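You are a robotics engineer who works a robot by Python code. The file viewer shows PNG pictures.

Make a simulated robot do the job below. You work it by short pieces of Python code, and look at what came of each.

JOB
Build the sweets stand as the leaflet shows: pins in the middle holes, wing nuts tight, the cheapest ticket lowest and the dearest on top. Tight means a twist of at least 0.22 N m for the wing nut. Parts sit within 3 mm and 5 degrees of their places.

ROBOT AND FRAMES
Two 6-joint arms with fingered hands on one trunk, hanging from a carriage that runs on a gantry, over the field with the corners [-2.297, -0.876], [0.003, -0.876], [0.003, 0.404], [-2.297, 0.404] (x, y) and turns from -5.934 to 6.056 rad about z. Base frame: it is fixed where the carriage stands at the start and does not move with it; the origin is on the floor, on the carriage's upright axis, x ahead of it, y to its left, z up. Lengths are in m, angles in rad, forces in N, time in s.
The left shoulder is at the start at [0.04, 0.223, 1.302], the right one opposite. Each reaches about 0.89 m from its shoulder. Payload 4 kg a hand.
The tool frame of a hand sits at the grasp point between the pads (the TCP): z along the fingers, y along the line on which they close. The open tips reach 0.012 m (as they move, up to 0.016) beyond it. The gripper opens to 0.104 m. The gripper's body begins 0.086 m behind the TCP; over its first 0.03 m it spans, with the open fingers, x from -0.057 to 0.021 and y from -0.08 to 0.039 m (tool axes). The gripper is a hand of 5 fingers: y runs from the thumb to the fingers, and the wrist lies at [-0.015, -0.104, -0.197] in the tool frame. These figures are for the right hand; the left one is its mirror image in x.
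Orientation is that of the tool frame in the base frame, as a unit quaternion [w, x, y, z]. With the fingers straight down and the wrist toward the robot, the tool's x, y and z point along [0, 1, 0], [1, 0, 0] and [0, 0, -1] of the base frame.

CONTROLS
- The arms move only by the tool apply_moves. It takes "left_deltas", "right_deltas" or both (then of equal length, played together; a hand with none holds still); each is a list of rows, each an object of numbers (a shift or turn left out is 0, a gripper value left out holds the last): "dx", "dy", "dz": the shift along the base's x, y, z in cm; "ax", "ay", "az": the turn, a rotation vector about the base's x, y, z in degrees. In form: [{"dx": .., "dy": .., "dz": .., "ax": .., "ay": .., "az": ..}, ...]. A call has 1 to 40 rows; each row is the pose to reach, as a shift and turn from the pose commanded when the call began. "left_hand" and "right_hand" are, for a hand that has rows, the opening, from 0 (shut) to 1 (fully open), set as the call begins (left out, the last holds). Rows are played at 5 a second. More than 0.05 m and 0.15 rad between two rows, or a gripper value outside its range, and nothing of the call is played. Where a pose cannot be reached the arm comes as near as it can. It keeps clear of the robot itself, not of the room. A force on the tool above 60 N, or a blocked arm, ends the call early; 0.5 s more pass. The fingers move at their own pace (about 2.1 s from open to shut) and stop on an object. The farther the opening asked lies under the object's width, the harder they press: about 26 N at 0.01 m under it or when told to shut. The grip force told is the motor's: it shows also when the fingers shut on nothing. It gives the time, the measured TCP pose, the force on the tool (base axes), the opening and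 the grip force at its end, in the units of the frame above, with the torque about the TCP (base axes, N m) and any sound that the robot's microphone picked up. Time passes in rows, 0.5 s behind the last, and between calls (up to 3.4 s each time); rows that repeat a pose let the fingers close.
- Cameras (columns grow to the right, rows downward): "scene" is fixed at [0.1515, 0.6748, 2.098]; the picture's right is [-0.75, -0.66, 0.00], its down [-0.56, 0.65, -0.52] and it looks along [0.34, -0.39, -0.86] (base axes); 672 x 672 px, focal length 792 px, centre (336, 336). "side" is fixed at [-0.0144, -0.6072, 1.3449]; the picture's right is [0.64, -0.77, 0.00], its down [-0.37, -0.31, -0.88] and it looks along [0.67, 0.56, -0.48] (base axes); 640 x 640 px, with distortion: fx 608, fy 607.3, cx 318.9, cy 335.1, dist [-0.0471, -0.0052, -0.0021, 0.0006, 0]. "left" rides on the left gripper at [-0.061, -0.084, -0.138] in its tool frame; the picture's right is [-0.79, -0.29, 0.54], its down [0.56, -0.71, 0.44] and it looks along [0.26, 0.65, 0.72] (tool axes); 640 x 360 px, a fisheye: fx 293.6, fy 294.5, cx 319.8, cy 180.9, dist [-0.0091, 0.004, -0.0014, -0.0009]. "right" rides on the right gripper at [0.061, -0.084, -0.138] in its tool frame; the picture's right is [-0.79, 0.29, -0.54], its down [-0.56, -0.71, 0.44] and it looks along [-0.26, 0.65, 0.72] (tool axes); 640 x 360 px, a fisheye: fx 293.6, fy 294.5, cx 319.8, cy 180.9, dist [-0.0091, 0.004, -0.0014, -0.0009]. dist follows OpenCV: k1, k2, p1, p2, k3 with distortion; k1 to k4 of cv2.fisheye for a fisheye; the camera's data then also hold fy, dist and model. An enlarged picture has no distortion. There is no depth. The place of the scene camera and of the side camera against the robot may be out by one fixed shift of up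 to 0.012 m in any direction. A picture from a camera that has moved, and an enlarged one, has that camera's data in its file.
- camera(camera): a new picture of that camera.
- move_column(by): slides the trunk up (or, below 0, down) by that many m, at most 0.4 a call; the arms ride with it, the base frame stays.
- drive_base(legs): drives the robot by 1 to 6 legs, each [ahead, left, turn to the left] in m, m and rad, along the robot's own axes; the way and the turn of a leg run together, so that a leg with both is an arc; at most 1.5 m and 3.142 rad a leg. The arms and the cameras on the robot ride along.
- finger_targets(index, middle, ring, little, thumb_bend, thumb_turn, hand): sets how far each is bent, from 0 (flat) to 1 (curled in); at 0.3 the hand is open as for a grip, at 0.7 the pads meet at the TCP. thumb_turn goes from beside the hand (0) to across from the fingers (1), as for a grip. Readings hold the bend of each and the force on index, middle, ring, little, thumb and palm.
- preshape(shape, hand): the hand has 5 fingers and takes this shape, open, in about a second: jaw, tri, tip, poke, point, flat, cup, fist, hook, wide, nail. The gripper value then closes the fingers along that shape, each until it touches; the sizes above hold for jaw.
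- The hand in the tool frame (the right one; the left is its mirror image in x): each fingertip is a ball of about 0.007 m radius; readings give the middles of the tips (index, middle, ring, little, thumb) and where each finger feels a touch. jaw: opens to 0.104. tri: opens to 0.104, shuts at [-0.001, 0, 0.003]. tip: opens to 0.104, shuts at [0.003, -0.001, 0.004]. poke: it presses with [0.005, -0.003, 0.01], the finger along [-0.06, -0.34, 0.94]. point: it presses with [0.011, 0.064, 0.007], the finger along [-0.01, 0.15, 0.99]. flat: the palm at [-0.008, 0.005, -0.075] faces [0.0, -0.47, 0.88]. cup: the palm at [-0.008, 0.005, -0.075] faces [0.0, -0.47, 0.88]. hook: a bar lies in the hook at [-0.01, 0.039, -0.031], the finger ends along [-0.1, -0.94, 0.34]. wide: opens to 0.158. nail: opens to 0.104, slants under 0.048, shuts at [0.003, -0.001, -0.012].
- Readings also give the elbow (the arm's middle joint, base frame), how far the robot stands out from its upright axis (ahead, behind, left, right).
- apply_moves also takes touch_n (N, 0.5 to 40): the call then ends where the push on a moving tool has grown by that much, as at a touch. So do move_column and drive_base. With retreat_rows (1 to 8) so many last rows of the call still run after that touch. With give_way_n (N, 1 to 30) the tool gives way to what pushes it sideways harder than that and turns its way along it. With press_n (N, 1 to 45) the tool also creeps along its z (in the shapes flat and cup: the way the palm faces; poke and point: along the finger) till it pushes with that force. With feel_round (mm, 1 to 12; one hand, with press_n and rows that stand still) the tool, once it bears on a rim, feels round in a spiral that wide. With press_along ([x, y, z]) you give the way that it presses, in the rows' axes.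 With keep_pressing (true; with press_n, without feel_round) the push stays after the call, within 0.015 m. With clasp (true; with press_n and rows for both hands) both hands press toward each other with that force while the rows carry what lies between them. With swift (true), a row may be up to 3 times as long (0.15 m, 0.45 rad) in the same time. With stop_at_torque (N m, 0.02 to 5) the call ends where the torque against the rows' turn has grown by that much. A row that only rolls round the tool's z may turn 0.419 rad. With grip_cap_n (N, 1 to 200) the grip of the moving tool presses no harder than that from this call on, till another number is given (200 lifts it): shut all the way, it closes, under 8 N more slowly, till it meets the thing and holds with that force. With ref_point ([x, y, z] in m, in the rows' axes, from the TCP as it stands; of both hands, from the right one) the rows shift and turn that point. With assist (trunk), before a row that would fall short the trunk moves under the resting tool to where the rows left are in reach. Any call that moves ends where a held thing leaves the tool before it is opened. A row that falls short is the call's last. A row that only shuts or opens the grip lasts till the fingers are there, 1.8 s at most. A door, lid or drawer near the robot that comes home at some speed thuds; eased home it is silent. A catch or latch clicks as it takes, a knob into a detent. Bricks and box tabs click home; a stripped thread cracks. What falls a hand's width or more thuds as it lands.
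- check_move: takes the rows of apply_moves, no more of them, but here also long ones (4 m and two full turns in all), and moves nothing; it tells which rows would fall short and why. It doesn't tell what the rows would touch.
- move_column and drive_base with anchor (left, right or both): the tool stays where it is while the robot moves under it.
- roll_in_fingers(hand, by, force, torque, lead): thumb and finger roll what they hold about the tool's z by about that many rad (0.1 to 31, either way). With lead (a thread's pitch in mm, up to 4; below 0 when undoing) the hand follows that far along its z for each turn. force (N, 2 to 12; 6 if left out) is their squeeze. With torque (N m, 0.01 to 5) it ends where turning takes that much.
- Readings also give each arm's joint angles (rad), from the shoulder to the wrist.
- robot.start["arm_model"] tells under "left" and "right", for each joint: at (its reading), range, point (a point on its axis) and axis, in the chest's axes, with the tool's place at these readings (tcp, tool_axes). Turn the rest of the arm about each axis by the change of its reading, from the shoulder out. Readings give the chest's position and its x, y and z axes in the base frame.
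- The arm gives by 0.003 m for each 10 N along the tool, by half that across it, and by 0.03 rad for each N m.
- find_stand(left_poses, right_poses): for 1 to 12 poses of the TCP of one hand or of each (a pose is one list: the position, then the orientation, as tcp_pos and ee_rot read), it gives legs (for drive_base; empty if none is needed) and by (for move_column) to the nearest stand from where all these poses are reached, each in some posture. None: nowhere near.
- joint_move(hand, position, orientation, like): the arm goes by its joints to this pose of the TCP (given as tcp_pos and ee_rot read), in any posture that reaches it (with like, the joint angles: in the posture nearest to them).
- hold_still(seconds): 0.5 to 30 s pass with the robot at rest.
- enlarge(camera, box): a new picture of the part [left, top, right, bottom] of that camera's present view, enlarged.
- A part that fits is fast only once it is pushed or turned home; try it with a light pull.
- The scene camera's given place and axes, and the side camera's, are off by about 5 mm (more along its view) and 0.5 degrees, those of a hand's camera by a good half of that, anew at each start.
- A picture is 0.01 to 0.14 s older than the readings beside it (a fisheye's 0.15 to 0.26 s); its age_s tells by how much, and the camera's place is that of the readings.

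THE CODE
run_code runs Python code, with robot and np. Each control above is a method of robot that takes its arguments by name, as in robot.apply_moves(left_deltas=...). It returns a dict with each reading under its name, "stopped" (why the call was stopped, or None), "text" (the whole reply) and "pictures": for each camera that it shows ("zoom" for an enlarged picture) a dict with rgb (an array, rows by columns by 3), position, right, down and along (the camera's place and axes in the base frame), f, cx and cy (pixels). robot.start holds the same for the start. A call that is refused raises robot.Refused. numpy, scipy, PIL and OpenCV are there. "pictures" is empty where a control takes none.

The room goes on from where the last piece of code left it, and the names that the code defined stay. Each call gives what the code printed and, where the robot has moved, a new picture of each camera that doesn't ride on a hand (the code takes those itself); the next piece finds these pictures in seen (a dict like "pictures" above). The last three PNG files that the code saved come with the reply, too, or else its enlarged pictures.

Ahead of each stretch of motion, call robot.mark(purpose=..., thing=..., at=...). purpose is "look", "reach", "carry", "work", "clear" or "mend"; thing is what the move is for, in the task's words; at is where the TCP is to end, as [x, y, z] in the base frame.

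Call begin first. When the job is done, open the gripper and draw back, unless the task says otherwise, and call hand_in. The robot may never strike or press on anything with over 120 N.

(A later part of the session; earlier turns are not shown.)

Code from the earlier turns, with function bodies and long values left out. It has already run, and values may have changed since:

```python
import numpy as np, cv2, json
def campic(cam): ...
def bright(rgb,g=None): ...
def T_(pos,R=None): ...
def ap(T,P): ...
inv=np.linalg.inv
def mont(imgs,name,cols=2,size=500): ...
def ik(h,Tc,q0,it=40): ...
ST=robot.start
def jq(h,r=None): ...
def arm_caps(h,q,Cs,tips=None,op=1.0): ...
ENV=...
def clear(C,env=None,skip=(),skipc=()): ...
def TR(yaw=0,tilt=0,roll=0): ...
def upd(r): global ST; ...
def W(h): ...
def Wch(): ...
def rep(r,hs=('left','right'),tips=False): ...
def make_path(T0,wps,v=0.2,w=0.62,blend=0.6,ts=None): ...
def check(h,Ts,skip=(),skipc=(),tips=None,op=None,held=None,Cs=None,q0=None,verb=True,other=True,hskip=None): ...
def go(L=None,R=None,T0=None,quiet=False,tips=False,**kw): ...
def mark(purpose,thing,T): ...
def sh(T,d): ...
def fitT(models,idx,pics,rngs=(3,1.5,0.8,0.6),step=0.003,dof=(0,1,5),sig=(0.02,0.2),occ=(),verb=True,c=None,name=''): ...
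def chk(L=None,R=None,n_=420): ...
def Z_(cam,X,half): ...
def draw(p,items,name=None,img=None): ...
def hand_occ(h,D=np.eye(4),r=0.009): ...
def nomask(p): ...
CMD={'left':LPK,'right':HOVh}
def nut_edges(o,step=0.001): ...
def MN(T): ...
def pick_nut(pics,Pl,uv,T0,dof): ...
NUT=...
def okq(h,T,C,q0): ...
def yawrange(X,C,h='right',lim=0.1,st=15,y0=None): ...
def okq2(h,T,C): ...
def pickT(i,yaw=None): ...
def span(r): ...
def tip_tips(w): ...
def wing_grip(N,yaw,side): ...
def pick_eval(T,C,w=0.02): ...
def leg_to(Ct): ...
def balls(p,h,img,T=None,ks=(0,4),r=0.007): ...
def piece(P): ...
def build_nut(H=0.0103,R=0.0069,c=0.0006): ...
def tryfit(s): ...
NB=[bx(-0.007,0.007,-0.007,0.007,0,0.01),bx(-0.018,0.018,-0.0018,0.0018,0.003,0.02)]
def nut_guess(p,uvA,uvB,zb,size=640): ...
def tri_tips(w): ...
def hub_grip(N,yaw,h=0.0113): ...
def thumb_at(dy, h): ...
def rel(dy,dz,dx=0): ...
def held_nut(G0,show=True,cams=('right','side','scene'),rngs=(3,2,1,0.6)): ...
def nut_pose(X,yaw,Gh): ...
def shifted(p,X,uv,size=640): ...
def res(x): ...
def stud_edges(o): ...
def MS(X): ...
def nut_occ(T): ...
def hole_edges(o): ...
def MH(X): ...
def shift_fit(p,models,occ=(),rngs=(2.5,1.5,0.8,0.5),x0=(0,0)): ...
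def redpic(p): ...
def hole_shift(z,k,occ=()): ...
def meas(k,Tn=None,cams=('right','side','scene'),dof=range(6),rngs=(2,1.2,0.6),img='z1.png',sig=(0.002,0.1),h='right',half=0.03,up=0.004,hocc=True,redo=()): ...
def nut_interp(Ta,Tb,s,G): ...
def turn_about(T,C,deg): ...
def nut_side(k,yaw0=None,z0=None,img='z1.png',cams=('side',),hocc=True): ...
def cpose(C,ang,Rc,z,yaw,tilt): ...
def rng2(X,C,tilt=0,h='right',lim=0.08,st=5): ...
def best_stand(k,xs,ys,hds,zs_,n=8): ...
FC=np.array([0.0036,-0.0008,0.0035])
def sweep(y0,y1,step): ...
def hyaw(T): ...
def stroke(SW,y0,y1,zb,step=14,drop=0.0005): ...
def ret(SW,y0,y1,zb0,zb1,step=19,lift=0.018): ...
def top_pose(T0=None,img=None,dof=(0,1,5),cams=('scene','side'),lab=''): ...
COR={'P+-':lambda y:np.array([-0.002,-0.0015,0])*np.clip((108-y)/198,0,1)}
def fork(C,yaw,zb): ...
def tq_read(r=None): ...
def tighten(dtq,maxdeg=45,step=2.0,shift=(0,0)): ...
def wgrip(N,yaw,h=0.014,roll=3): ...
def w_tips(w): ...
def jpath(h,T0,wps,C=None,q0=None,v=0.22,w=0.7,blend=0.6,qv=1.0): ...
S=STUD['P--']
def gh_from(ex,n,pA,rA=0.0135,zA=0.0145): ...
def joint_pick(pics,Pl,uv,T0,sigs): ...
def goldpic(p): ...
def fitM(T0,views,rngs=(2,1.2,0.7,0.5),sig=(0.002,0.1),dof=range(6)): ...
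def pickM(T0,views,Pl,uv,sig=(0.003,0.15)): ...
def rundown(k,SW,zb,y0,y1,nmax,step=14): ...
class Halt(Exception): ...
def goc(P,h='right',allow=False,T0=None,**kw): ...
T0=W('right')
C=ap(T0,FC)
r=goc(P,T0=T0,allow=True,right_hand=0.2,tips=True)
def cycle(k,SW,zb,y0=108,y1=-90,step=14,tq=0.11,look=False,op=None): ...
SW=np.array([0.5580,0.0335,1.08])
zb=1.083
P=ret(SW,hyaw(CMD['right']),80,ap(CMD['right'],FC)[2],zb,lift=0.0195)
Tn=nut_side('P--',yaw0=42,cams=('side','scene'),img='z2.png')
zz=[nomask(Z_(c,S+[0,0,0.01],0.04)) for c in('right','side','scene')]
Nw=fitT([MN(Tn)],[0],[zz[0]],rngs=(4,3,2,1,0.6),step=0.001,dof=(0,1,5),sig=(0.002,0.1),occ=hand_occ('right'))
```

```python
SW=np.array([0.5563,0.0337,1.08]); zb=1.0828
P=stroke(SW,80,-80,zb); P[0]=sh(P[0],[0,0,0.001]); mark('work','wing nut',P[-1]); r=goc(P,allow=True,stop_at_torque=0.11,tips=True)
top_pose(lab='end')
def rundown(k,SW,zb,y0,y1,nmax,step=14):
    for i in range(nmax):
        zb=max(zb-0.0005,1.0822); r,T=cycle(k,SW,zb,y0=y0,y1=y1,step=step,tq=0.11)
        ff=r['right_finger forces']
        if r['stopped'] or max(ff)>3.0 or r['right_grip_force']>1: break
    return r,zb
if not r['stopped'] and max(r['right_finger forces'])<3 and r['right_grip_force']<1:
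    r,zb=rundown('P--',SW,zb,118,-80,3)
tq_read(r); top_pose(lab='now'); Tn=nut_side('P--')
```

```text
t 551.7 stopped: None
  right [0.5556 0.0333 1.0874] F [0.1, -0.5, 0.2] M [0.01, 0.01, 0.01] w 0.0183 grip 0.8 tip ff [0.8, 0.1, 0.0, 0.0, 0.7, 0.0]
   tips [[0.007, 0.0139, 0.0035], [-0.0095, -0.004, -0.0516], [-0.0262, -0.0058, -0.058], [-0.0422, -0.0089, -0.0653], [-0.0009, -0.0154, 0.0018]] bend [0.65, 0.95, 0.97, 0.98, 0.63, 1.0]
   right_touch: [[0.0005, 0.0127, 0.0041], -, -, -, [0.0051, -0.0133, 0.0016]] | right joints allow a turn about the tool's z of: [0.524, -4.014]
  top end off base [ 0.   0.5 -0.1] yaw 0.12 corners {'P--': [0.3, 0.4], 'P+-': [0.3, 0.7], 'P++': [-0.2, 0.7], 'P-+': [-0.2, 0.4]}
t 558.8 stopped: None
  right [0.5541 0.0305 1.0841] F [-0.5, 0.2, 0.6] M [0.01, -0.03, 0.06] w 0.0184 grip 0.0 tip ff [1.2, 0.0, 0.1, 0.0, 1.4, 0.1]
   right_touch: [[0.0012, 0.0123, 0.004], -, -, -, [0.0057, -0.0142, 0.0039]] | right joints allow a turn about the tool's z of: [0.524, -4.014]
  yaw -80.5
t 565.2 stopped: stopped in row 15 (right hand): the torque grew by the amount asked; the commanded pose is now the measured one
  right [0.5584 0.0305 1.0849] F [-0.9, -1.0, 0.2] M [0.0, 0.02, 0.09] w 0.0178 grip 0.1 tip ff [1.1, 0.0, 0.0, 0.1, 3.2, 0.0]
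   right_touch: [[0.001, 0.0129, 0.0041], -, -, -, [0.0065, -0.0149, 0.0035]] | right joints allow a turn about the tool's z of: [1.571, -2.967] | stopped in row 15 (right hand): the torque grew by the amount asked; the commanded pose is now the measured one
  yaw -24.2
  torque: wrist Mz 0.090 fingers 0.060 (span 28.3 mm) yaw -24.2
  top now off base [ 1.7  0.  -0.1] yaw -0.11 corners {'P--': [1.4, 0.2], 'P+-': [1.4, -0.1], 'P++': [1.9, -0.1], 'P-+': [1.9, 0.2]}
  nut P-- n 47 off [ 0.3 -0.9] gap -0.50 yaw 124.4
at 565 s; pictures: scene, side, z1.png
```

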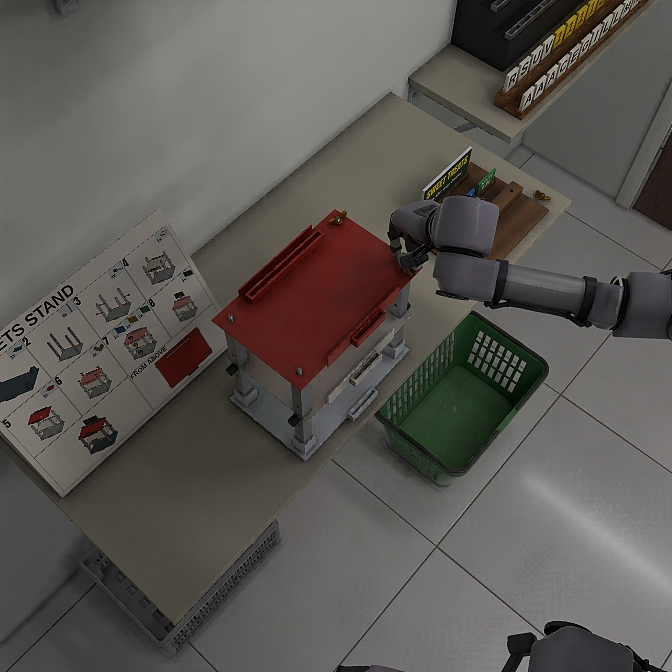

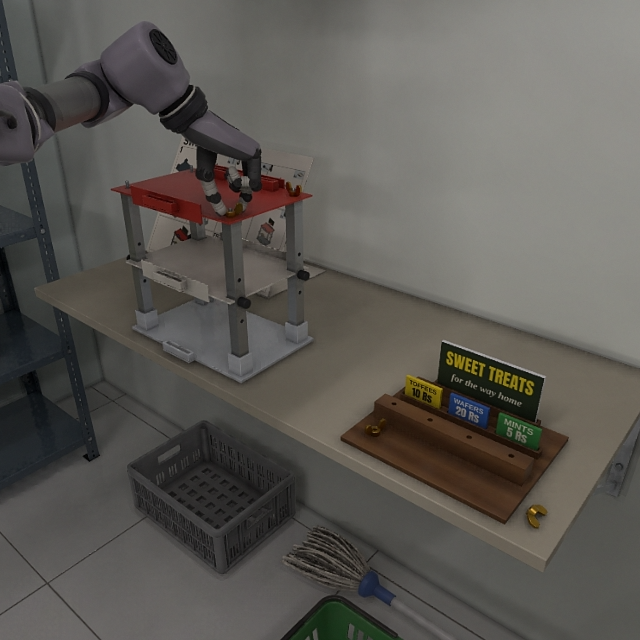

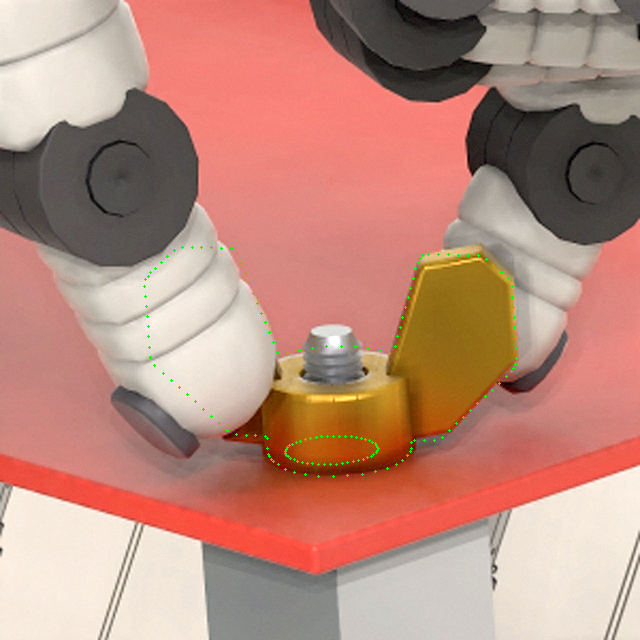

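```python
def tighten(dtq,maxdeg=45,step=2.0,shift=(0,0)):
    T0=CMD['right']; C=ap(T0,FC); n=min(38,int(maxdeg/step))
    P=[sh(turn_about(T0,C,-step*i),np.r_[np.array(shift)*min(1,i/3),0]) for i in range(1,n+1)]
    mark('work','wing nut',P[-1]); r=goc(P,allow=True,stop_at_torque=dtq,tips=True); tq_read(r); return r
r=tighten(0.27,maxdeg=54,step=3.0,shift=(0,-0.0003))
top_pose(lab='now'); Tn=nut_side('P--')
```

```text
t 569.7 stopped: stopped in row 10 (right hand): the torque grew by the amount asked; the commanded pose is now the measured one
  right [0.5555 0.0311 1.0855] F [-1.5, 1.5, 0.2] M [-0.04, 0.0, 0.35] w 0.0199 grip 0.0 tip ff [9.8, 0.0, 0.0, 0.0, 10.9, 0.0]
   tips [[0.0069, 0.0158, 0.0043], [-0.0105, -0.0034, -0.0469], [-0.0252, -0.0074, -0.0546], [-0.042, -0.0101, -0.0623], [-0.0004, -0.0173, 0.0039]] bend [0.63, 0.93, 0.95, 0.96, 0.63, 1.0]
   right_touch: [[0.0031, 0.0155, 0.0047], -, -, -, [0.0047, -0.0164, 0.0011]] | right joints allow a turn about the tool's z of: [1.047, -3.491] | stopped in row 10 (right hand): the torque grew by the amount asked; the commanded pose is now the measured one
  torque: wrist Mz 0.350 fingers 0.328 (span 31.9 mm) yaw -49.4
  top now off base [ 1.6 -0.1 -0.1] yaw -0.19 corners {'P--': [1.2, 0.1], 'P+-': [1.2, -0.4], 'P++': [2.0, -0.4], 'P-+': [2.0, 0.1]}
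  nut P-- n 37 off [ 0.2 -0.4] gap -0.91 yaw 116.1
at 570 s; pictures: scene, side, z1.png
```

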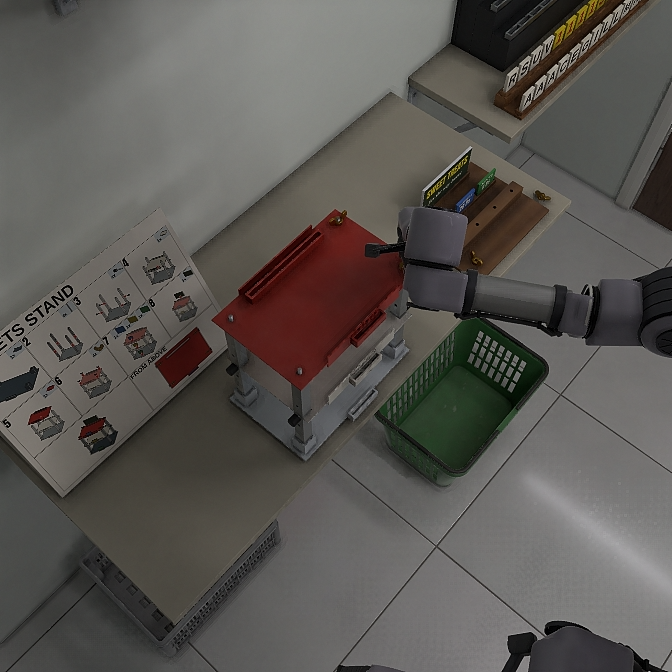

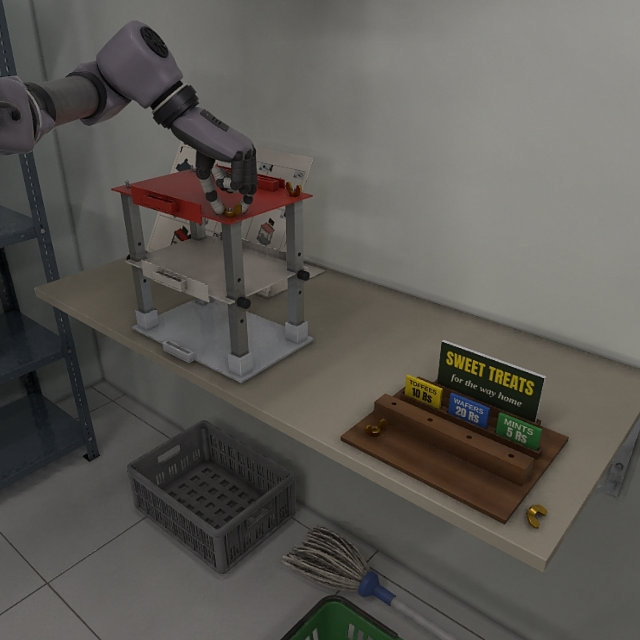

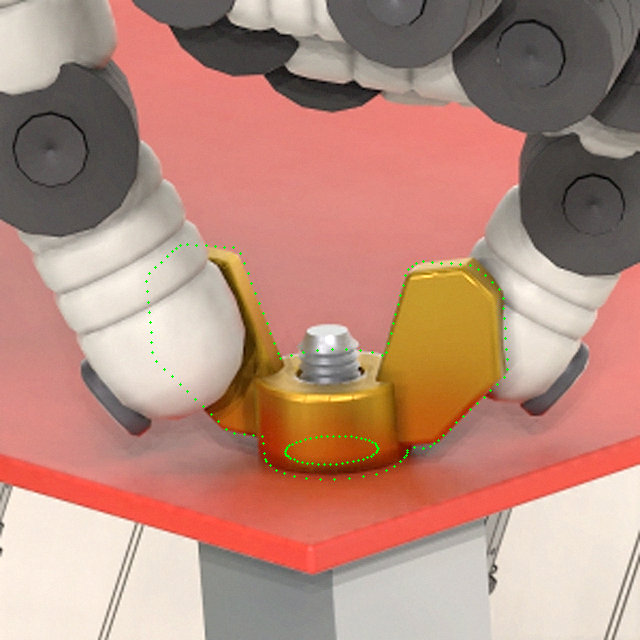

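```python
import inspect
names=['goc','go','cycle','rundown','ret','stroke','fork','tighten','tq_read','wgrip','nut_pose','gh_from','jpath','check','chk','make_path','best_stand','rng2','okq2','drive','leg_to','mark','nut_side','top_pose','shifted','pickM','fitM','poke_pose','Z_','campic','cp','proj','onz','draw','balls','mont','CH','TR','turn_about','sweep','joint_pick','nut_guess','meas','fitT','locate','local','hand_occ','m_card','cpos','cardrefs','w_tips','tip_tips','tri_tips','ik','fk','score','upd','rep']
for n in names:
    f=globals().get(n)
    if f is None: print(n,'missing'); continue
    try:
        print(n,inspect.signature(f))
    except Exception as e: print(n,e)
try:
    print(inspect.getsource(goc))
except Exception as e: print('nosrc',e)
print(list(ENV.keys()))
print(W('right'),Wch())
```

```text
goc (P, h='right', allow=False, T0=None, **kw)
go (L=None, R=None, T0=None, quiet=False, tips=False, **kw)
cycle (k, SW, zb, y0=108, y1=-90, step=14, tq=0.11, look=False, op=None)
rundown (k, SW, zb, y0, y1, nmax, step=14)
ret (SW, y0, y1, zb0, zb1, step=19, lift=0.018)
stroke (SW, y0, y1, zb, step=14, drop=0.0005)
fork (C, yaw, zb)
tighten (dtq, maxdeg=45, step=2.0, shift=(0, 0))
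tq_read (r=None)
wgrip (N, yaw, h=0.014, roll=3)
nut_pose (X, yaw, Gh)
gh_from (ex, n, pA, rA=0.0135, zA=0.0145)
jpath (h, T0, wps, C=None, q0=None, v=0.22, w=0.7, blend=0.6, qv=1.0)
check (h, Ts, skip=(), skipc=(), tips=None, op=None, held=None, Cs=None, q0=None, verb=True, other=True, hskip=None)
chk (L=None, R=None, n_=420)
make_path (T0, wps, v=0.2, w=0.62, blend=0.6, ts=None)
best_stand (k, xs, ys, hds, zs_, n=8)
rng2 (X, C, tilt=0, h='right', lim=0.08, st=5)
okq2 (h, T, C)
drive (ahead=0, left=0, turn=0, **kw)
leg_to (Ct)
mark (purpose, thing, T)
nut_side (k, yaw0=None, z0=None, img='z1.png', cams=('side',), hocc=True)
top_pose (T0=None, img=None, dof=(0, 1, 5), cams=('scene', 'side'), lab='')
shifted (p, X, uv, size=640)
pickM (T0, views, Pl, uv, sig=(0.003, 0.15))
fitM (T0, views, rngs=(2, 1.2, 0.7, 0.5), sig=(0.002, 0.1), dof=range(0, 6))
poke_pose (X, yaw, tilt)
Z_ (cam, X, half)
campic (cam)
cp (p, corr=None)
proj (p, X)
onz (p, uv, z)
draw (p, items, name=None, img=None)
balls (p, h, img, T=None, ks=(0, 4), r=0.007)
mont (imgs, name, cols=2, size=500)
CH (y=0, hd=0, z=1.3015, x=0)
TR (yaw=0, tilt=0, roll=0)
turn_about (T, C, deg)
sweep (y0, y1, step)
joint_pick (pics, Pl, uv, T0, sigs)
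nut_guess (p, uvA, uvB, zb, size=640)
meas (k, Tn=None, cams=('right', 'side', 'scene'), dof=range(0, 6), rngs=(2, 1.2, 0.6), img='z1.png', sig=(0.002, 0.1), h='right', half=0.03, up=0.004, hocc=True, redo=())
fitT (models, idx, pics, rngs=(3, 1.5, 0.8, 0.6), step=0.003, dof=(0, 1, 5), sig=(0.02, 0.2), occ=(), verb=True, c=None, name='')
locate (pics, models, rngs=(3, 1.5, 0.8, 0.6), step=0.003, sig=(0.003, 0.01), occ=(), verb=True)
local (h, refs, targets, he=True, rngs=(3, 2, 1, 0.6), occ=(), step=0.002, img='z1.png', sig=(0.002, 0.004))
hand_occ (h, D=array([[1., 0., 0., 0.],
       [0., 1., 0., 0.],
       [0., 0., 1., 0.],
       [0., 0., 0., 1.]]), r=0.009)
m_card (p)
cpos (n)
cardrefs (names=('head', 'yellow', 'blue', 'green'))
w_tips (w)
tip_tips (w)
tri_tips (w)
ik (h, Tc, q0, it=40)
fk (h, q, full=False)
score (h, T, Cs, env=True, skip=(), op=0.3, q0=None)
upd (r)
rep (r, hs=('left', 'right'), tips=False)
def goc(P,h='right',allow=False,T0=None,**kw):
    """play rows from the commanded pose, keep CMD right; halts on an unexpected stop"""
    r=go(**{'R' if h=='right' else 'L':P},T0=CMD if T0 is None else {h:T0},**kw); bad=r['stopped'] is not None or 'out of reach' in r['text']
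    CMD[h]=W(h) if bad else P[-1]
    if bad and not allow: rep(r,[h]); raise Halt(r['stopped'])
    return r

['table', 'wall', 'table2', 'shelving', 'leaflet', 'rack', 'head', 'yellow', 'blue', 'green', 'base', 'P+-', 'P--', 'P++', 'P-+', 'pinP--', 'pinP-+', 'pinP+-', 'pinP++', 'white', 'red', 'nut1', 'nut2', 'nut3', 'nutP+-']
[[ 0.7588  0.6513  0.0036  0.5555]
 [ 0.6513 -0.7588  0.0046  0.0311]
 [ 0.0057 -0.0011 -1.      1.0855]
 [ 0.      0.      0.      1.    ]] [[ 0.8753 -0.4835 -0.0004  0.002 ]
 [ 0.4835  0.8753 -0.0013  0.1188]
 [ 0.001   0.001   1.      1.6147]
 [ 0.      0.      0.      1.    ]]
at 570 s; pictures: none, as the robot has not moved
```

```python
p=campic('scene'); q=campic('side'); r_=campic('right')
mont([bright(p['rgb']),bright(q['rgb'])],'z1.png',2,672)
print(ST['right_shape'],ST['right_bend'],ST['right_fingertips'],jq('right'),jq('left'))
```

```text
tip [0.63, 0.93, 0.95, 0.96, 0.63, 1.0] [[0.0069, 0.0158, 0.0043], [-0.0105, -0.0034, -0.0469], [-0.0252, -0.0074, -0.0546], [-0.042, -0.0101, -0.0623], [-0.0004, -0.0173, 0.0039]] [ 0.073 -0.068  1.501 -0.702 -1.45   1.41 ] [-0.471  0.183  2.264  0.031 -0.798  0.168]
at 570 s; pictures: z1.png
```

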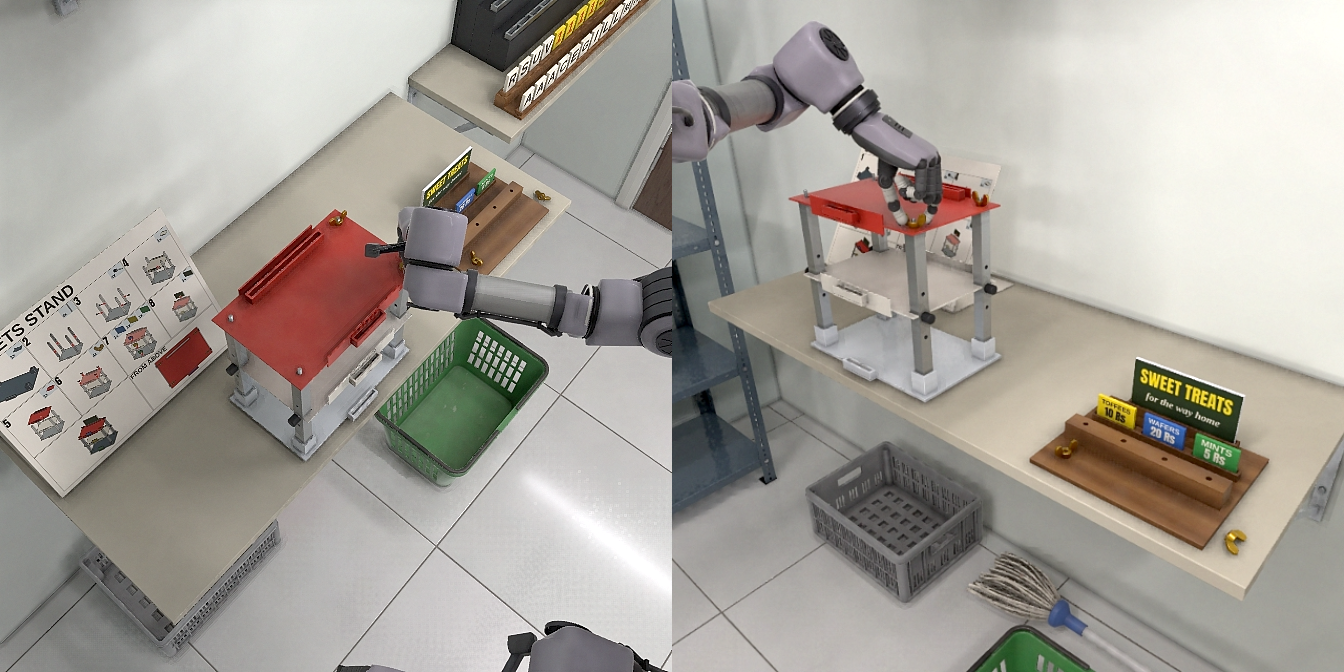

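```python
T0=CMD['right']; C=ap(T0,FC)
P=[turn_about(T0,C,4),sh(turn_about(T0,C,11),[0,0,.001]),sh(turn_about(T0,C,19),[0,0,.008]),sh(turn_about(T0,C,27),[0,0,.022]),sh(turn_about(T0,C,33),[0,0,.040])]
check('right',P,skip=('red','P--')); mark('clear','wing nut',P[-1]); r=goc(P,allow=True,tips=True)
print(hyaw(W('right')))
T=nut_side('P--',z0=1.070); ENV['nutP--']=(NB,T); ENV.pop('nut2',None)
top_pose()
```

```text
right 5 rows; margin 0.34 maxdq 0.15 clear (0.0968, 'nutP+-', 'f0', 2) self (0.3354, 'upper', 'upper', 0) held (9,) q [-0.05  0.01  1.8  -0.44 -1.29  0.82]
t 571.1 stopped: None
  right [0.5583 0.0316 1.1247] F [0.2, 0.8, 0.4] M [-0.03, 0.0, -0.06] w 0.018 grip 0.1 tip ff [0.1, 0.1, 0.1, 0.0, 0.0, 0.1]
   tips [[0.0071, 0.0151, 0.004], [-0.0105, -0.0034, -0.0469], [-0.0252, -0.0074, -0.0546], [-0.042, -0.0101, -0.0623], [0.0006, -0.0158, 0.0036]] bend [0.63, 0.93, 0.95, 0.96, 0.63, 1.0]
   right joints allow a turn about the tool's z of: [1.396, -2.793]
-16.888895229684834
  nut P-- n 73 off [ 0.3 -0.5] gap -0.68 yaw 119.7
  top  off base [ 0.9 -0.1 -0.1] yaw -0.14 corners {'P--': [0.6, 0.1], 'P+-': [0.6, -0.2], 'P++': [1.2, -0.2], 'P-+': [1.2, 0.1]}
at 571 s; pictures: scene, side, z1.png
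```

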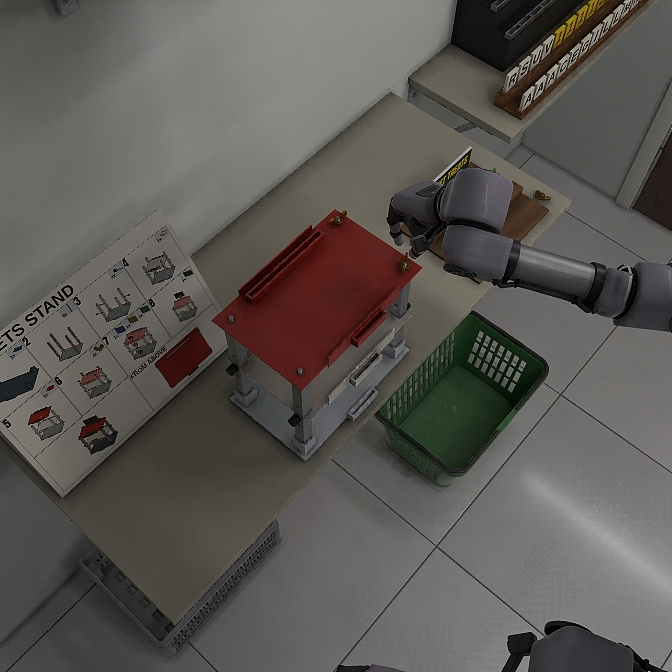

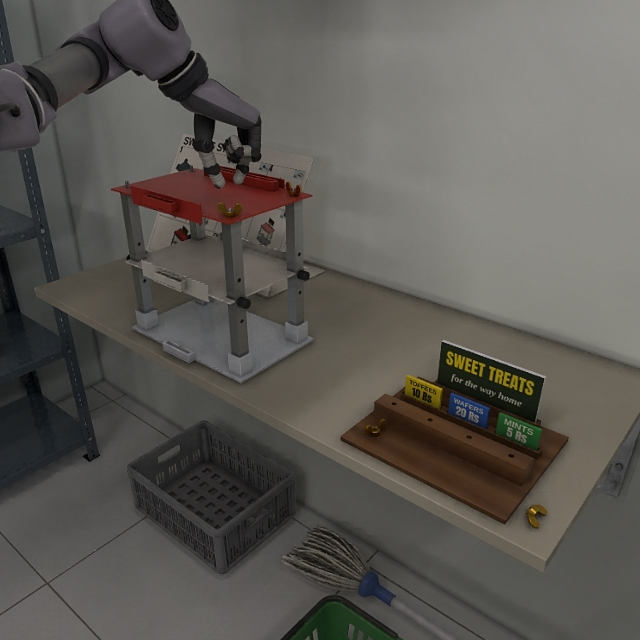

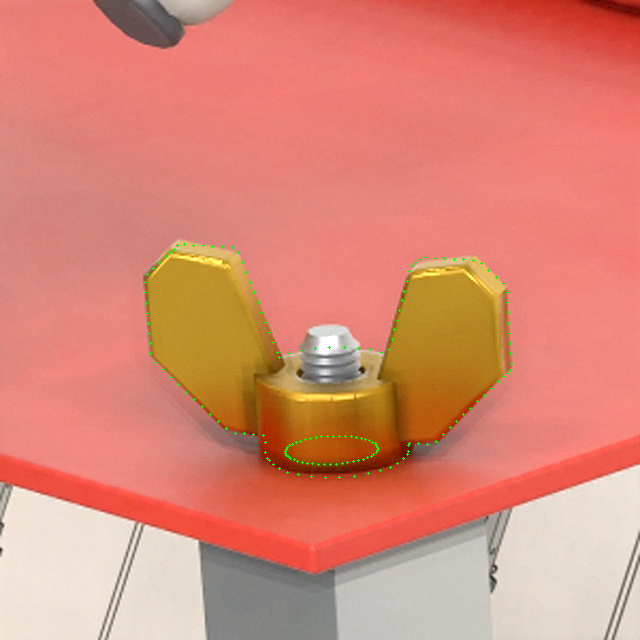

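```python
N=NUT[1]
pics=[Z_(c,N[:3,3]+[0,0,0.01],0.04) for c in('side','scene')]
mont([draw(z,[MN(N)]) for z in pics],'z1.png',2,640)
print(ENV['rack'][0],ENV['rack'][1])
C0=Wch()
for yaw in (80,84,88):
    G=wgrip(N,yaw)
    for cz in (1.28,1.32,1.35,1.38,1.41):
        C=C0.copy(); C[2,3]=cz; m,q=okq2('right',G,C)
        print(yaw,cz,round(m,2),None if q is None else np.round(q,2), None if q is None else clear(arm_caps('right',q,C,w_tips(0.02)),skip=('nut1',)))
```

```text
[array([[ 0.527 , -0.449 ,  0.7992],
       [ 0.732 , -0.199 ,  0.8058]]), array([[ 0.594 , -0.439 ,  0.7992],
       [ 0.621 , -0.209 ,  0.834 ]]), array([[ 0.656 , -0.435 ,  0.7992],
       [ 0.671 , -0.213 ,  0.818 ]]), array([[ 0.708 , -0.409 ,  0.7992],
       [ 0.723 , -0.239 ,  0.82  ]])] [[1. 0. 0. 0.]
 [0. 1. 0. 0.]
 [0. 0. 1. 0.]
 [0. 0. 0. 1.]]
80 1.28 0.59 [-0.53  1.42  1.45  2.27 -0.87 -1.49] (-0.0001, 'rack', 'f2')
80 1.32 0.8 [-0.35  1.19  1.37  1.99 -1.   -1.43] (-0.0, 'rack', 'f2')
80 1.35 0.91 [-0.24  1.07  1.28  1.86 -1.08 -1.46] (0.0, 'rack', 'f2')
80 1.38 0.81 [-0.14  0.97  1.16  1.76 -1.13 -1.52] (-0.0001, 'rack', 'f2')
80 1.41 0.65 [-0.04  0.88  1.    1.68 -1.18 -1.61] (-0.0001, 'rack', 'f2')
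84 1.28 0.67 [-0.46  1.37  1.43  2.19 -0.96 -1.5 ] (0.0015, 'rack', 'f2')
84 1.32 0.85 [-0.3   1.16  1.34  1.95 -1.08 -1.48] (0.0015, 'rack', 'f2')
84 1.35 0.86 [-0.2   1.05  1.24  1.83 -1.15 -1.52] (0.0016, 'rack', 'f2')
84 1.38 0.77 [-0.1   0.95  1.12  1.73 -1.2  -1.58] (0.0015, 'rack', 'f2')
84 1.41 0.61 [ 0.01  0.86  0.96  1.64 -1.24 -1.68] (0.0015, 'rack', 'f2')
88 1.28 0.75 [-0.4   1.32  1.41  2.12 -1.06 -1.53] (0.0031, 'rack', 'f2')
88 1.32 0.84 [-0.25  1.14  1.31  1.91 -1.16 -1.53] (0.0032, 'rack', 'f2')
88 1.35 0.78 [-0.15  1.03  1.21  1.79 -1.22 -1.57] (0.0033, 'rack', 'f2')
88 1.38 0.73 [-0.05  0.93  1.08  1.69 -1.27 -1.65] (0.0032, 'rack', 'f2')
88 1.41 0.56 [ 0.06  0.85  0.91  1.6  -1.31 -1.75] (0.0031, 'rack', 'f2')
at 571 s; pictures: z1.png
```

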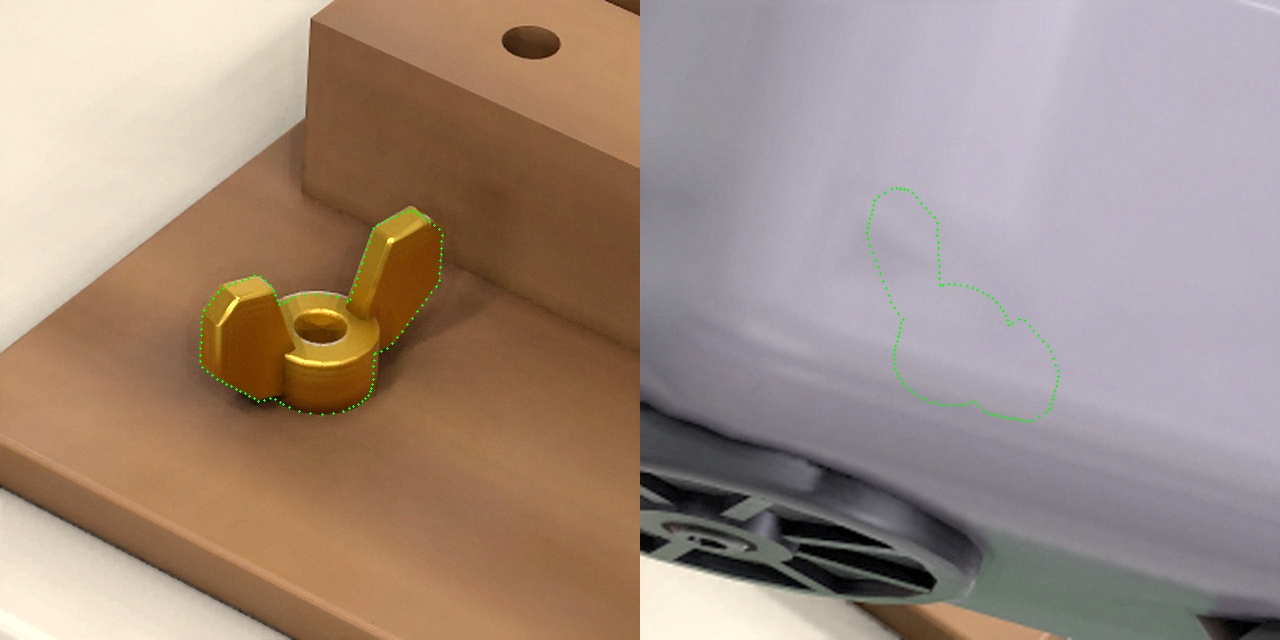

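```python
N=NUT[1]; G=wgrip(N,87); C0=Wch(); dz=-0.27
C1=sh(C0,[0,0,dz]); m,qg=okq2('right',G,C1)
H=sh(G,[0,0,0.035-dz])
qh,ok=ik('right',inv(C0)@H,qg,60); print(ok,qh,H[:3,3])
P=jpath('right',CMD['right'],[(H,qh)])
print(len(P)); check('right',P,tips=w_tips(0.02)); chk(R=P)
print(np.round([np.r_[T[:3,3],hyaw(T),T[2,2]] for T in P],3))
```

```text
True [-0.2935  1.1874  1.3476  1.9615 -1.12   -1.508 ] [ 0.553  -0.2326  1.1283]
18
  right 18 rows; margin 0.43 maxdq 0.20 clear (-0.0053, 'nutP--', 't0', 2) self (0.336, 'upper', 'upper', 0) held (9,) q [-0.29  1.19  1.35  1.96 -1.12 -1.51]
  check_move: every row is in reach
[[  0.557   0.028   1.121 -14.967  -1.   ]
 [  0.555   0.023   1.112 -11.595  -0.999]
 [  0.551   0.013   1.097  -6.117  -0.994]
 [  0.546  -0.001   1.08    0.983  -0.985]
 [  0.54   -0.017   1.064   8.283  -0.973]
 [  0.534  -0.034   1.05   15.683  -0.958]
 [  0.527  -0.053   1.039  23.11   -0.943]
 [  0.521  -0.074   1.03   30.52   -0.93 ]
 [  0.516  -0.096   1.025  37.891  -0.919]
 [  0.511  -0.119   1.023  45.248  -0.914]
 [  0.508  -0.143   1.026  52.632  -0.916]
 [  0.507  -0.166   1.033  59.989  -0.925]
 [  0.51   -0.187   1.046  67.157  -0.941]
 [  0.517  -0.205   1.064  73.876  -0.961]
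 [  0.528  -0.219   1.086  79.837  -0.98 ]
 [  0.54   -0.227   1.107  83.898  -0.992]
 [  0.549  -0.231   1.122  86.136  -0.997]
 [  0.553  -0.233   1.128  87.     -0.999]]
at 571 s; pictures: scene, side
```

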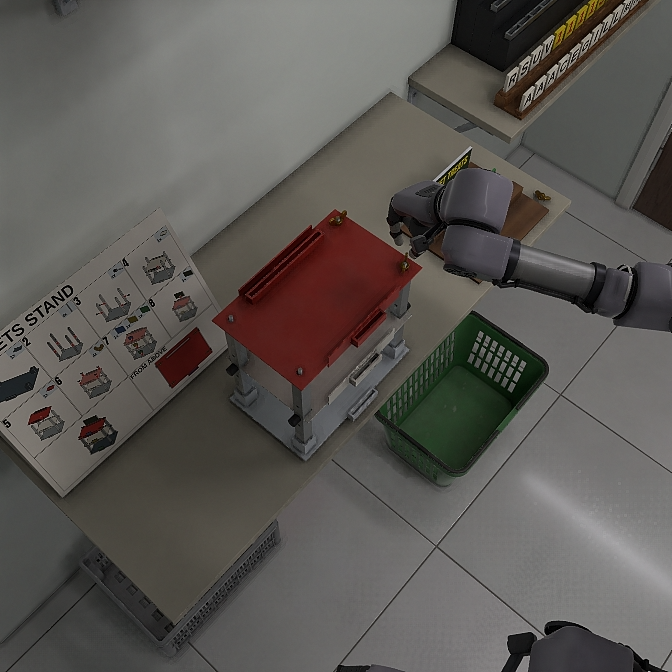

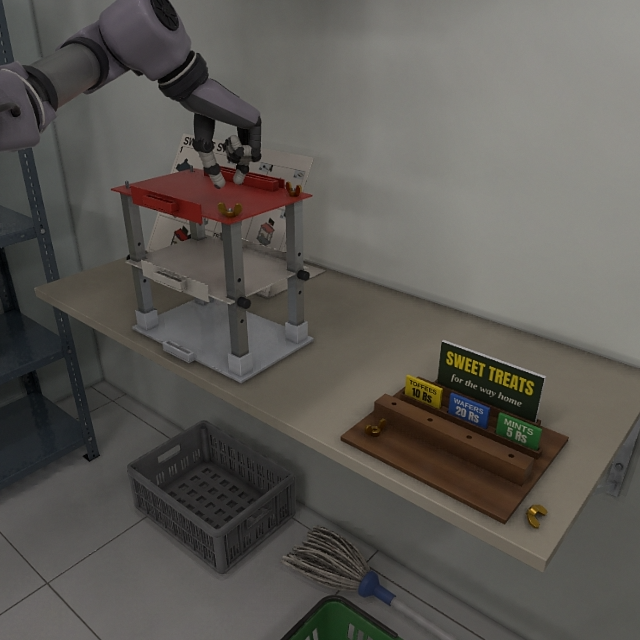

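```python
T0=CMD['right']
for via in ([T_([0.556,-0.06,1.13],TR(35))],[T_([0.556,-0.09,1.125],TR(35))],[T_([0.556,-0.03,1.13],TR(25)),T_([0.555,-0.12,1.125],TR(60))]):
    P=jpath('right',T0,via+[(H,qh)]); print(len(P),min(T[2,3] for T in P)); check('right',P,tips=w_tips(0.02))
    P2=make_path(T0,via+[H]); check('right',P2,tips=w_tips(0.02))
P3=make_path(T0,[H]); check('right',P3,tips=w_tips(0.02))
```

```text
19 1.080763859486194
  right 19 rows; margin 0.44 maxdq 0.19 clear (0.0219, 'nutP--', 't0', 1) self (0.336, 'upper', 'upper', 0) held (9,) q [-0.29  1.19  1.35  1.96 -1.12 -1.51]
  right 18 rows; margin 0.43 maxdq 0.35 clear (0.0269, 'nutP--', 't0', 2) self (0.336, 'upper', 'upper', 0) held (9,) q [-0.29  1.19  1.35  1.96 -1.12 -1.51]
19 1.0843602168235373
  right 19 rows; margin 0.44 maxdq 0.19 clear (0.0202, 'nutP--', 't0', 1) self (0.336, 'upper', 'upper', 0) held (9,) q [-0.29  1.19  1.35  1.96 -1.12 -1.51]
  right 18 rows; margin 0.43 maxdq 0.36 clear (0.0263, 'nutP--', 't0', 1) self (0.336, 'upper', 'upper', 0) held (9,) q [-0.29  1.19  1.35  1.96 -1.12 -1.51]
19 1.1094782475557818
  right 19 rows; margin 0.44 maxdq 0.19 clear (0.0228, 'nutP--', 't0', 2) self (0.336, 'upper', 'upper', 0) held (9,) q [-0.29  1.19  1.35  1.96 -1.12 -1.51]
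  right 18 rows; margin 0.43 maxdq 0.32 clear (0.0271, 'nutP--', 't0', 2) self (0.336, 'upper', 'upper', 0) held (9,) q [-0.29  1.19  1.35  1.96 -1.12 -1.51]
  right 18 rows; margin 0.43 maxdq 0.35 clear (0.0263, 'nutP--', 't0', 1) self (0.336, 'upper', 'upper', 0) held (9,) q [-0.29  1.19  1.35  1.96 -1.12 -1.51]
at 571 s; pictures: none, as the robot has not moved
```

```python
P=jpath('right',T0,[T_([0.556,-0.03,1.135],TR(25)),T_([0.555,-0.12,1.13],TR(60)),(H,qh)]); check('right',P,tips=w_tips(0.02))
assert chk(R=P)
mark('reach','wing nut',G)
r=upd(robot.finger_targets(hand='right',index=.62,ring=.62,thumb_bend=.62))
r=goc(P,tips=True)
r=upd(robot.move_column(by=dz)); rep(r,['right'],True); CMD['right']=W('right'); print(Wch()[:3,3])
zs=[Z_(c,N[:3,3]+[0,0,0.015],0.05) for c in('right','side','scene')]
mont([balls(z,'right',draw(z,[MN(N)]),ks=(0,2,4)) for z in zs if z is not None],'z1.png',3,600)
```

```text
right 19 rows; margin 0.44 maxdq 0.20 clear (0.0241, 'nutP--', 't0', 1) self (0.336, 'upper', 'upper', 0) held (9,) q [-0.29  1.19  1.35  1.96 -1.12 -1.51]
  check_move: every row is in reach
t 576.6 stopped: None
  right [ 0.5533 -0.2318  1.1281] F [1.0, 0.1, 0.5] M [-0.02, -0.01, -0.01] w 0.021 grip 0.1 fingers ff [0.0, 0.1, 0.0, 0.1, 0.0, 0.1]
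   tips [[0.0065, 0.0174, 0.0041], [-0.0105, -0.0034, -0.0469], [-0.0266, 0.0089, -0.0082], [-0.042, -0.0101, -0.0623], [0.0, -0.0181, 0.003]] bend [0.62, 0.93, 0.72, 0.96, 0.62, 1.0]
   right joints allow a turn about the tool's z of: [0.698, -1.047]
t 580.4 stopped: None
  right [ 0.5541 -0.2319  0.8586] F [0.4, 0.7, -0.5] M [0.01, 0.02, 0.02] w 0.021 grip 0.1 fingers ff [0.1, 0.1, 0.0, 0.1, 0.0, 0.1]
   tips [[0.0065, 0.0174, 0.0041], [-0.0105, -0.0034, -0.0469], [-0.0272, 0.0179, -0.0002], [-0.042, -0.0101, -0.0623], [0.0, -0.0181, 0.003]] bend [0.62, 0.93, 0.62, 0.96, 0.62, 1.0]
[0.0018 0.1187 1.3448]
at 580 s; pictures: scene, side, z1.png
```

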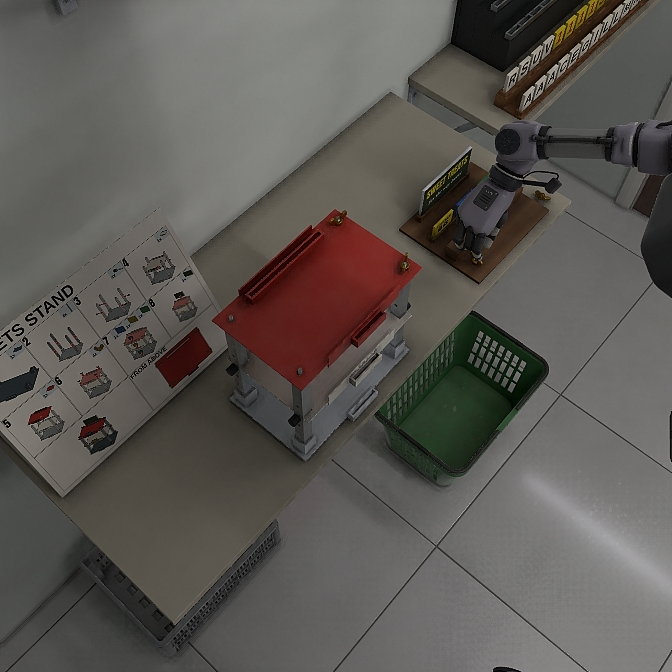

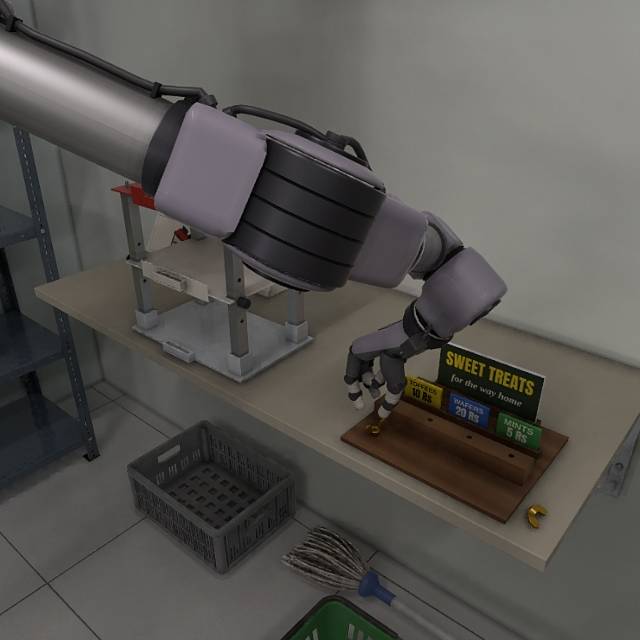

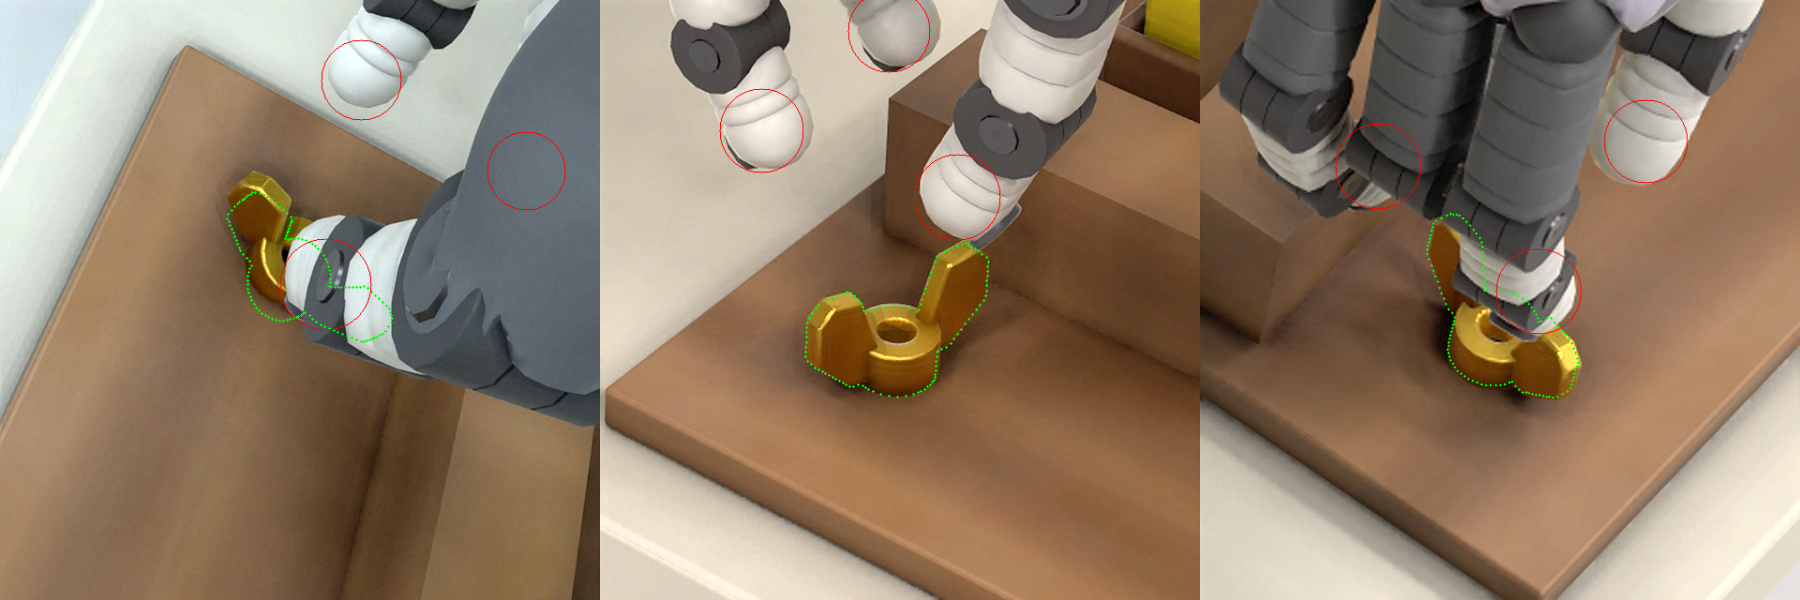

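```python
P=make_path(W('right'),[G],v=0.06,blend=0.4); check('right',P,skip=('nut1',))
mark('reach','wing nut',G); r=goc(P,T0=W('right'),tips=True,allow=True)
zs=[Z_(c,N[:3,3]+[0,0,0.012],0.035) for c in('right','side','scene')]
mont([balls(z,'right',draw(z,[MN(N)]),ks=(0,2,4)) for z in zs if z is not None],'z1.png',3,600)
print(ap(inv(W('right')),N[:3,3]))
```

```text
right 5 rows; margin 0.81 maxdq 0.05 clear (0.0028, 'rack', 'f2', 4) self (0.336, 'upper', 'upper', 0) held (9,) q [-0.18  1.05  1.24  1.82 -1.2  -1.55]
t 581.7 stopped: None
  right [ 0.5534 -0.2326  0.8232] F [-0.9, 0.3, -0.3] M [0.01, -0.01, 0.01] w 0.021 grip 0.0 fingers ff [0.1, 0.0, 0.0, 0.0, 0.1, 0.0]
   tips [[0.0065, 0.0174, 0.0041], [-0.0105, -0.0034, -0.0469], [-0.0272, 0.0179, -0.0002], [-0.042, -0.0101, -0.0623], [0.0, -0.0181, 0.003]] bend [0.62, 0.93, 0.62, 0.96, 0.62, 1.0]
   right joints allow a turn about the tool's z of: [0.698, -1.222]
[-0.0104  0.      0.0168]
at 582 s; pictures: scene, side, z1.png
```

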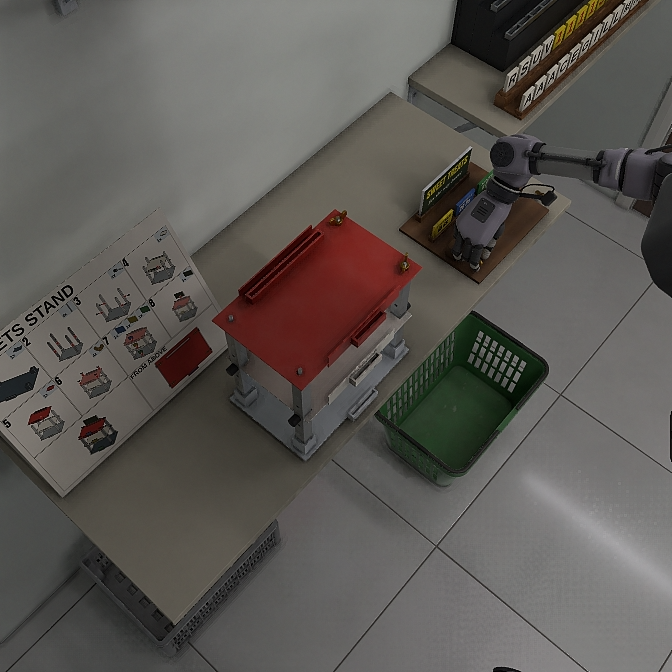

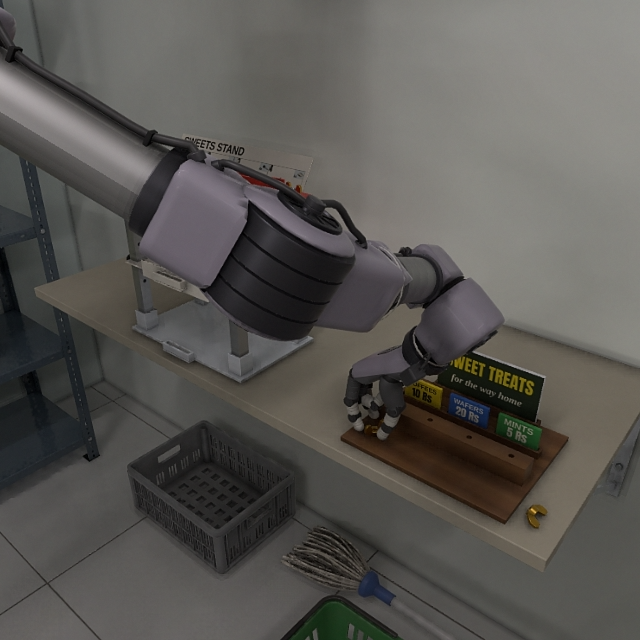

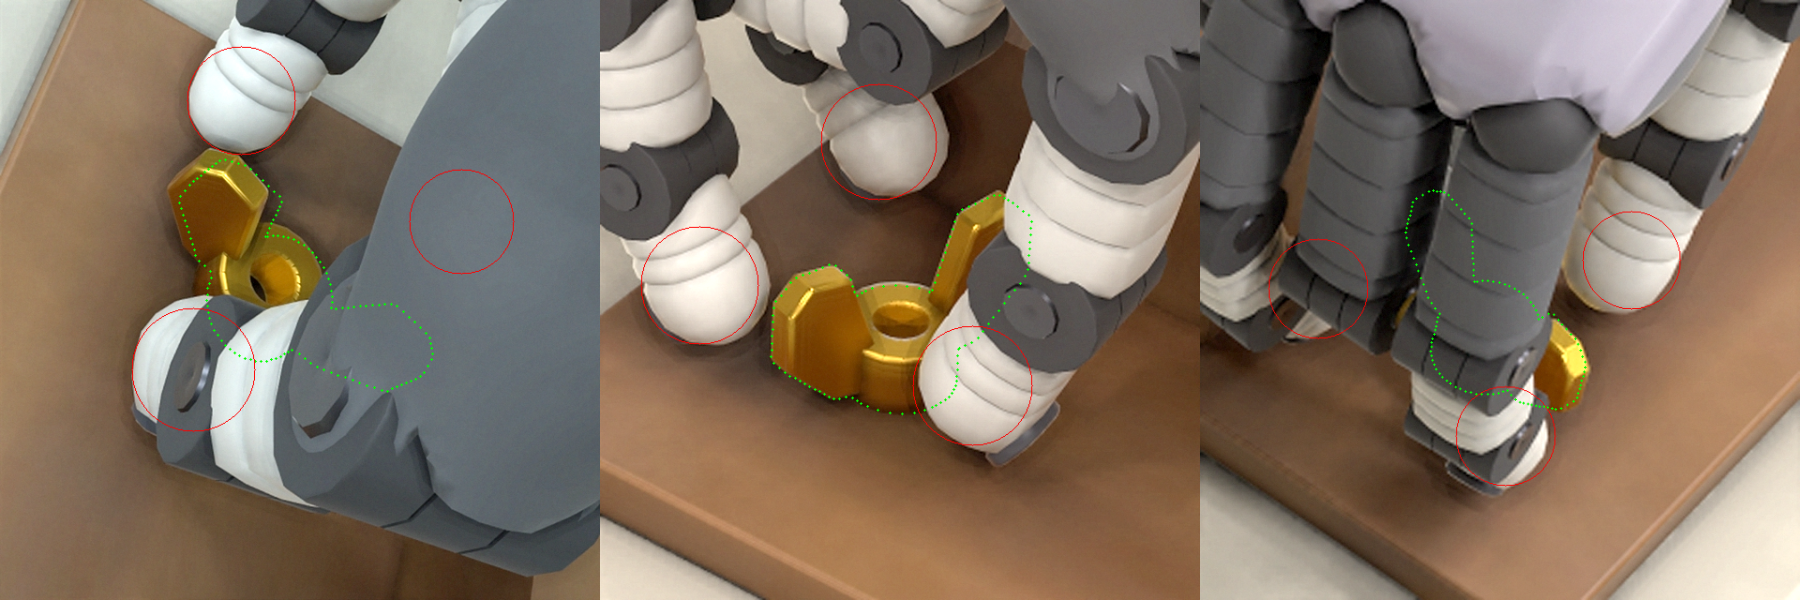

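```python
mark('reach','wing nut',G)
r=upd(robot.finger_targets(hand='right',index=.72,ring=.712,thumb_bend=.725)); rep(r,['right'],True)
zs=[Z_(c,N[:3,3]+[0,0,0.012],0.035) for c in('right','side','scene')]; ZG=zs
mont([bright(z['rgb']) for z in zs if z is not None],'z1.png',3,640)
```

```text
t 583.0 stopped: None
  right [ 0.5535 -0.2327  0.8234] F [-0.8, -0.1, -0.3] M [0.01, 0.01, 0.02] w 0.0011 grip 7.1 fingers ff [4.8, 0.0, 1.7, 0.1, 6.4, 0.1]
   tips [[0.0057, 0.0096, 0.0025], [-0.0105, -0.0034, -0.0469], [-0.026, 0.0037, -0.0014], [-0.042, -0.0101, -0.0623], [0.0015, -0.0064, 0.0022]] bend [0.69, 0.93, 0.71, 0.96, 0.7, 1.0]
   right_touch: [[0.0067, 0.0046, 0.0036], -, [-0.0249, -0.0004, -0.0012], -, [0.0014, 0.0001, 0.0024]]
at 583 s; pictures: scene, side, z1.png
```

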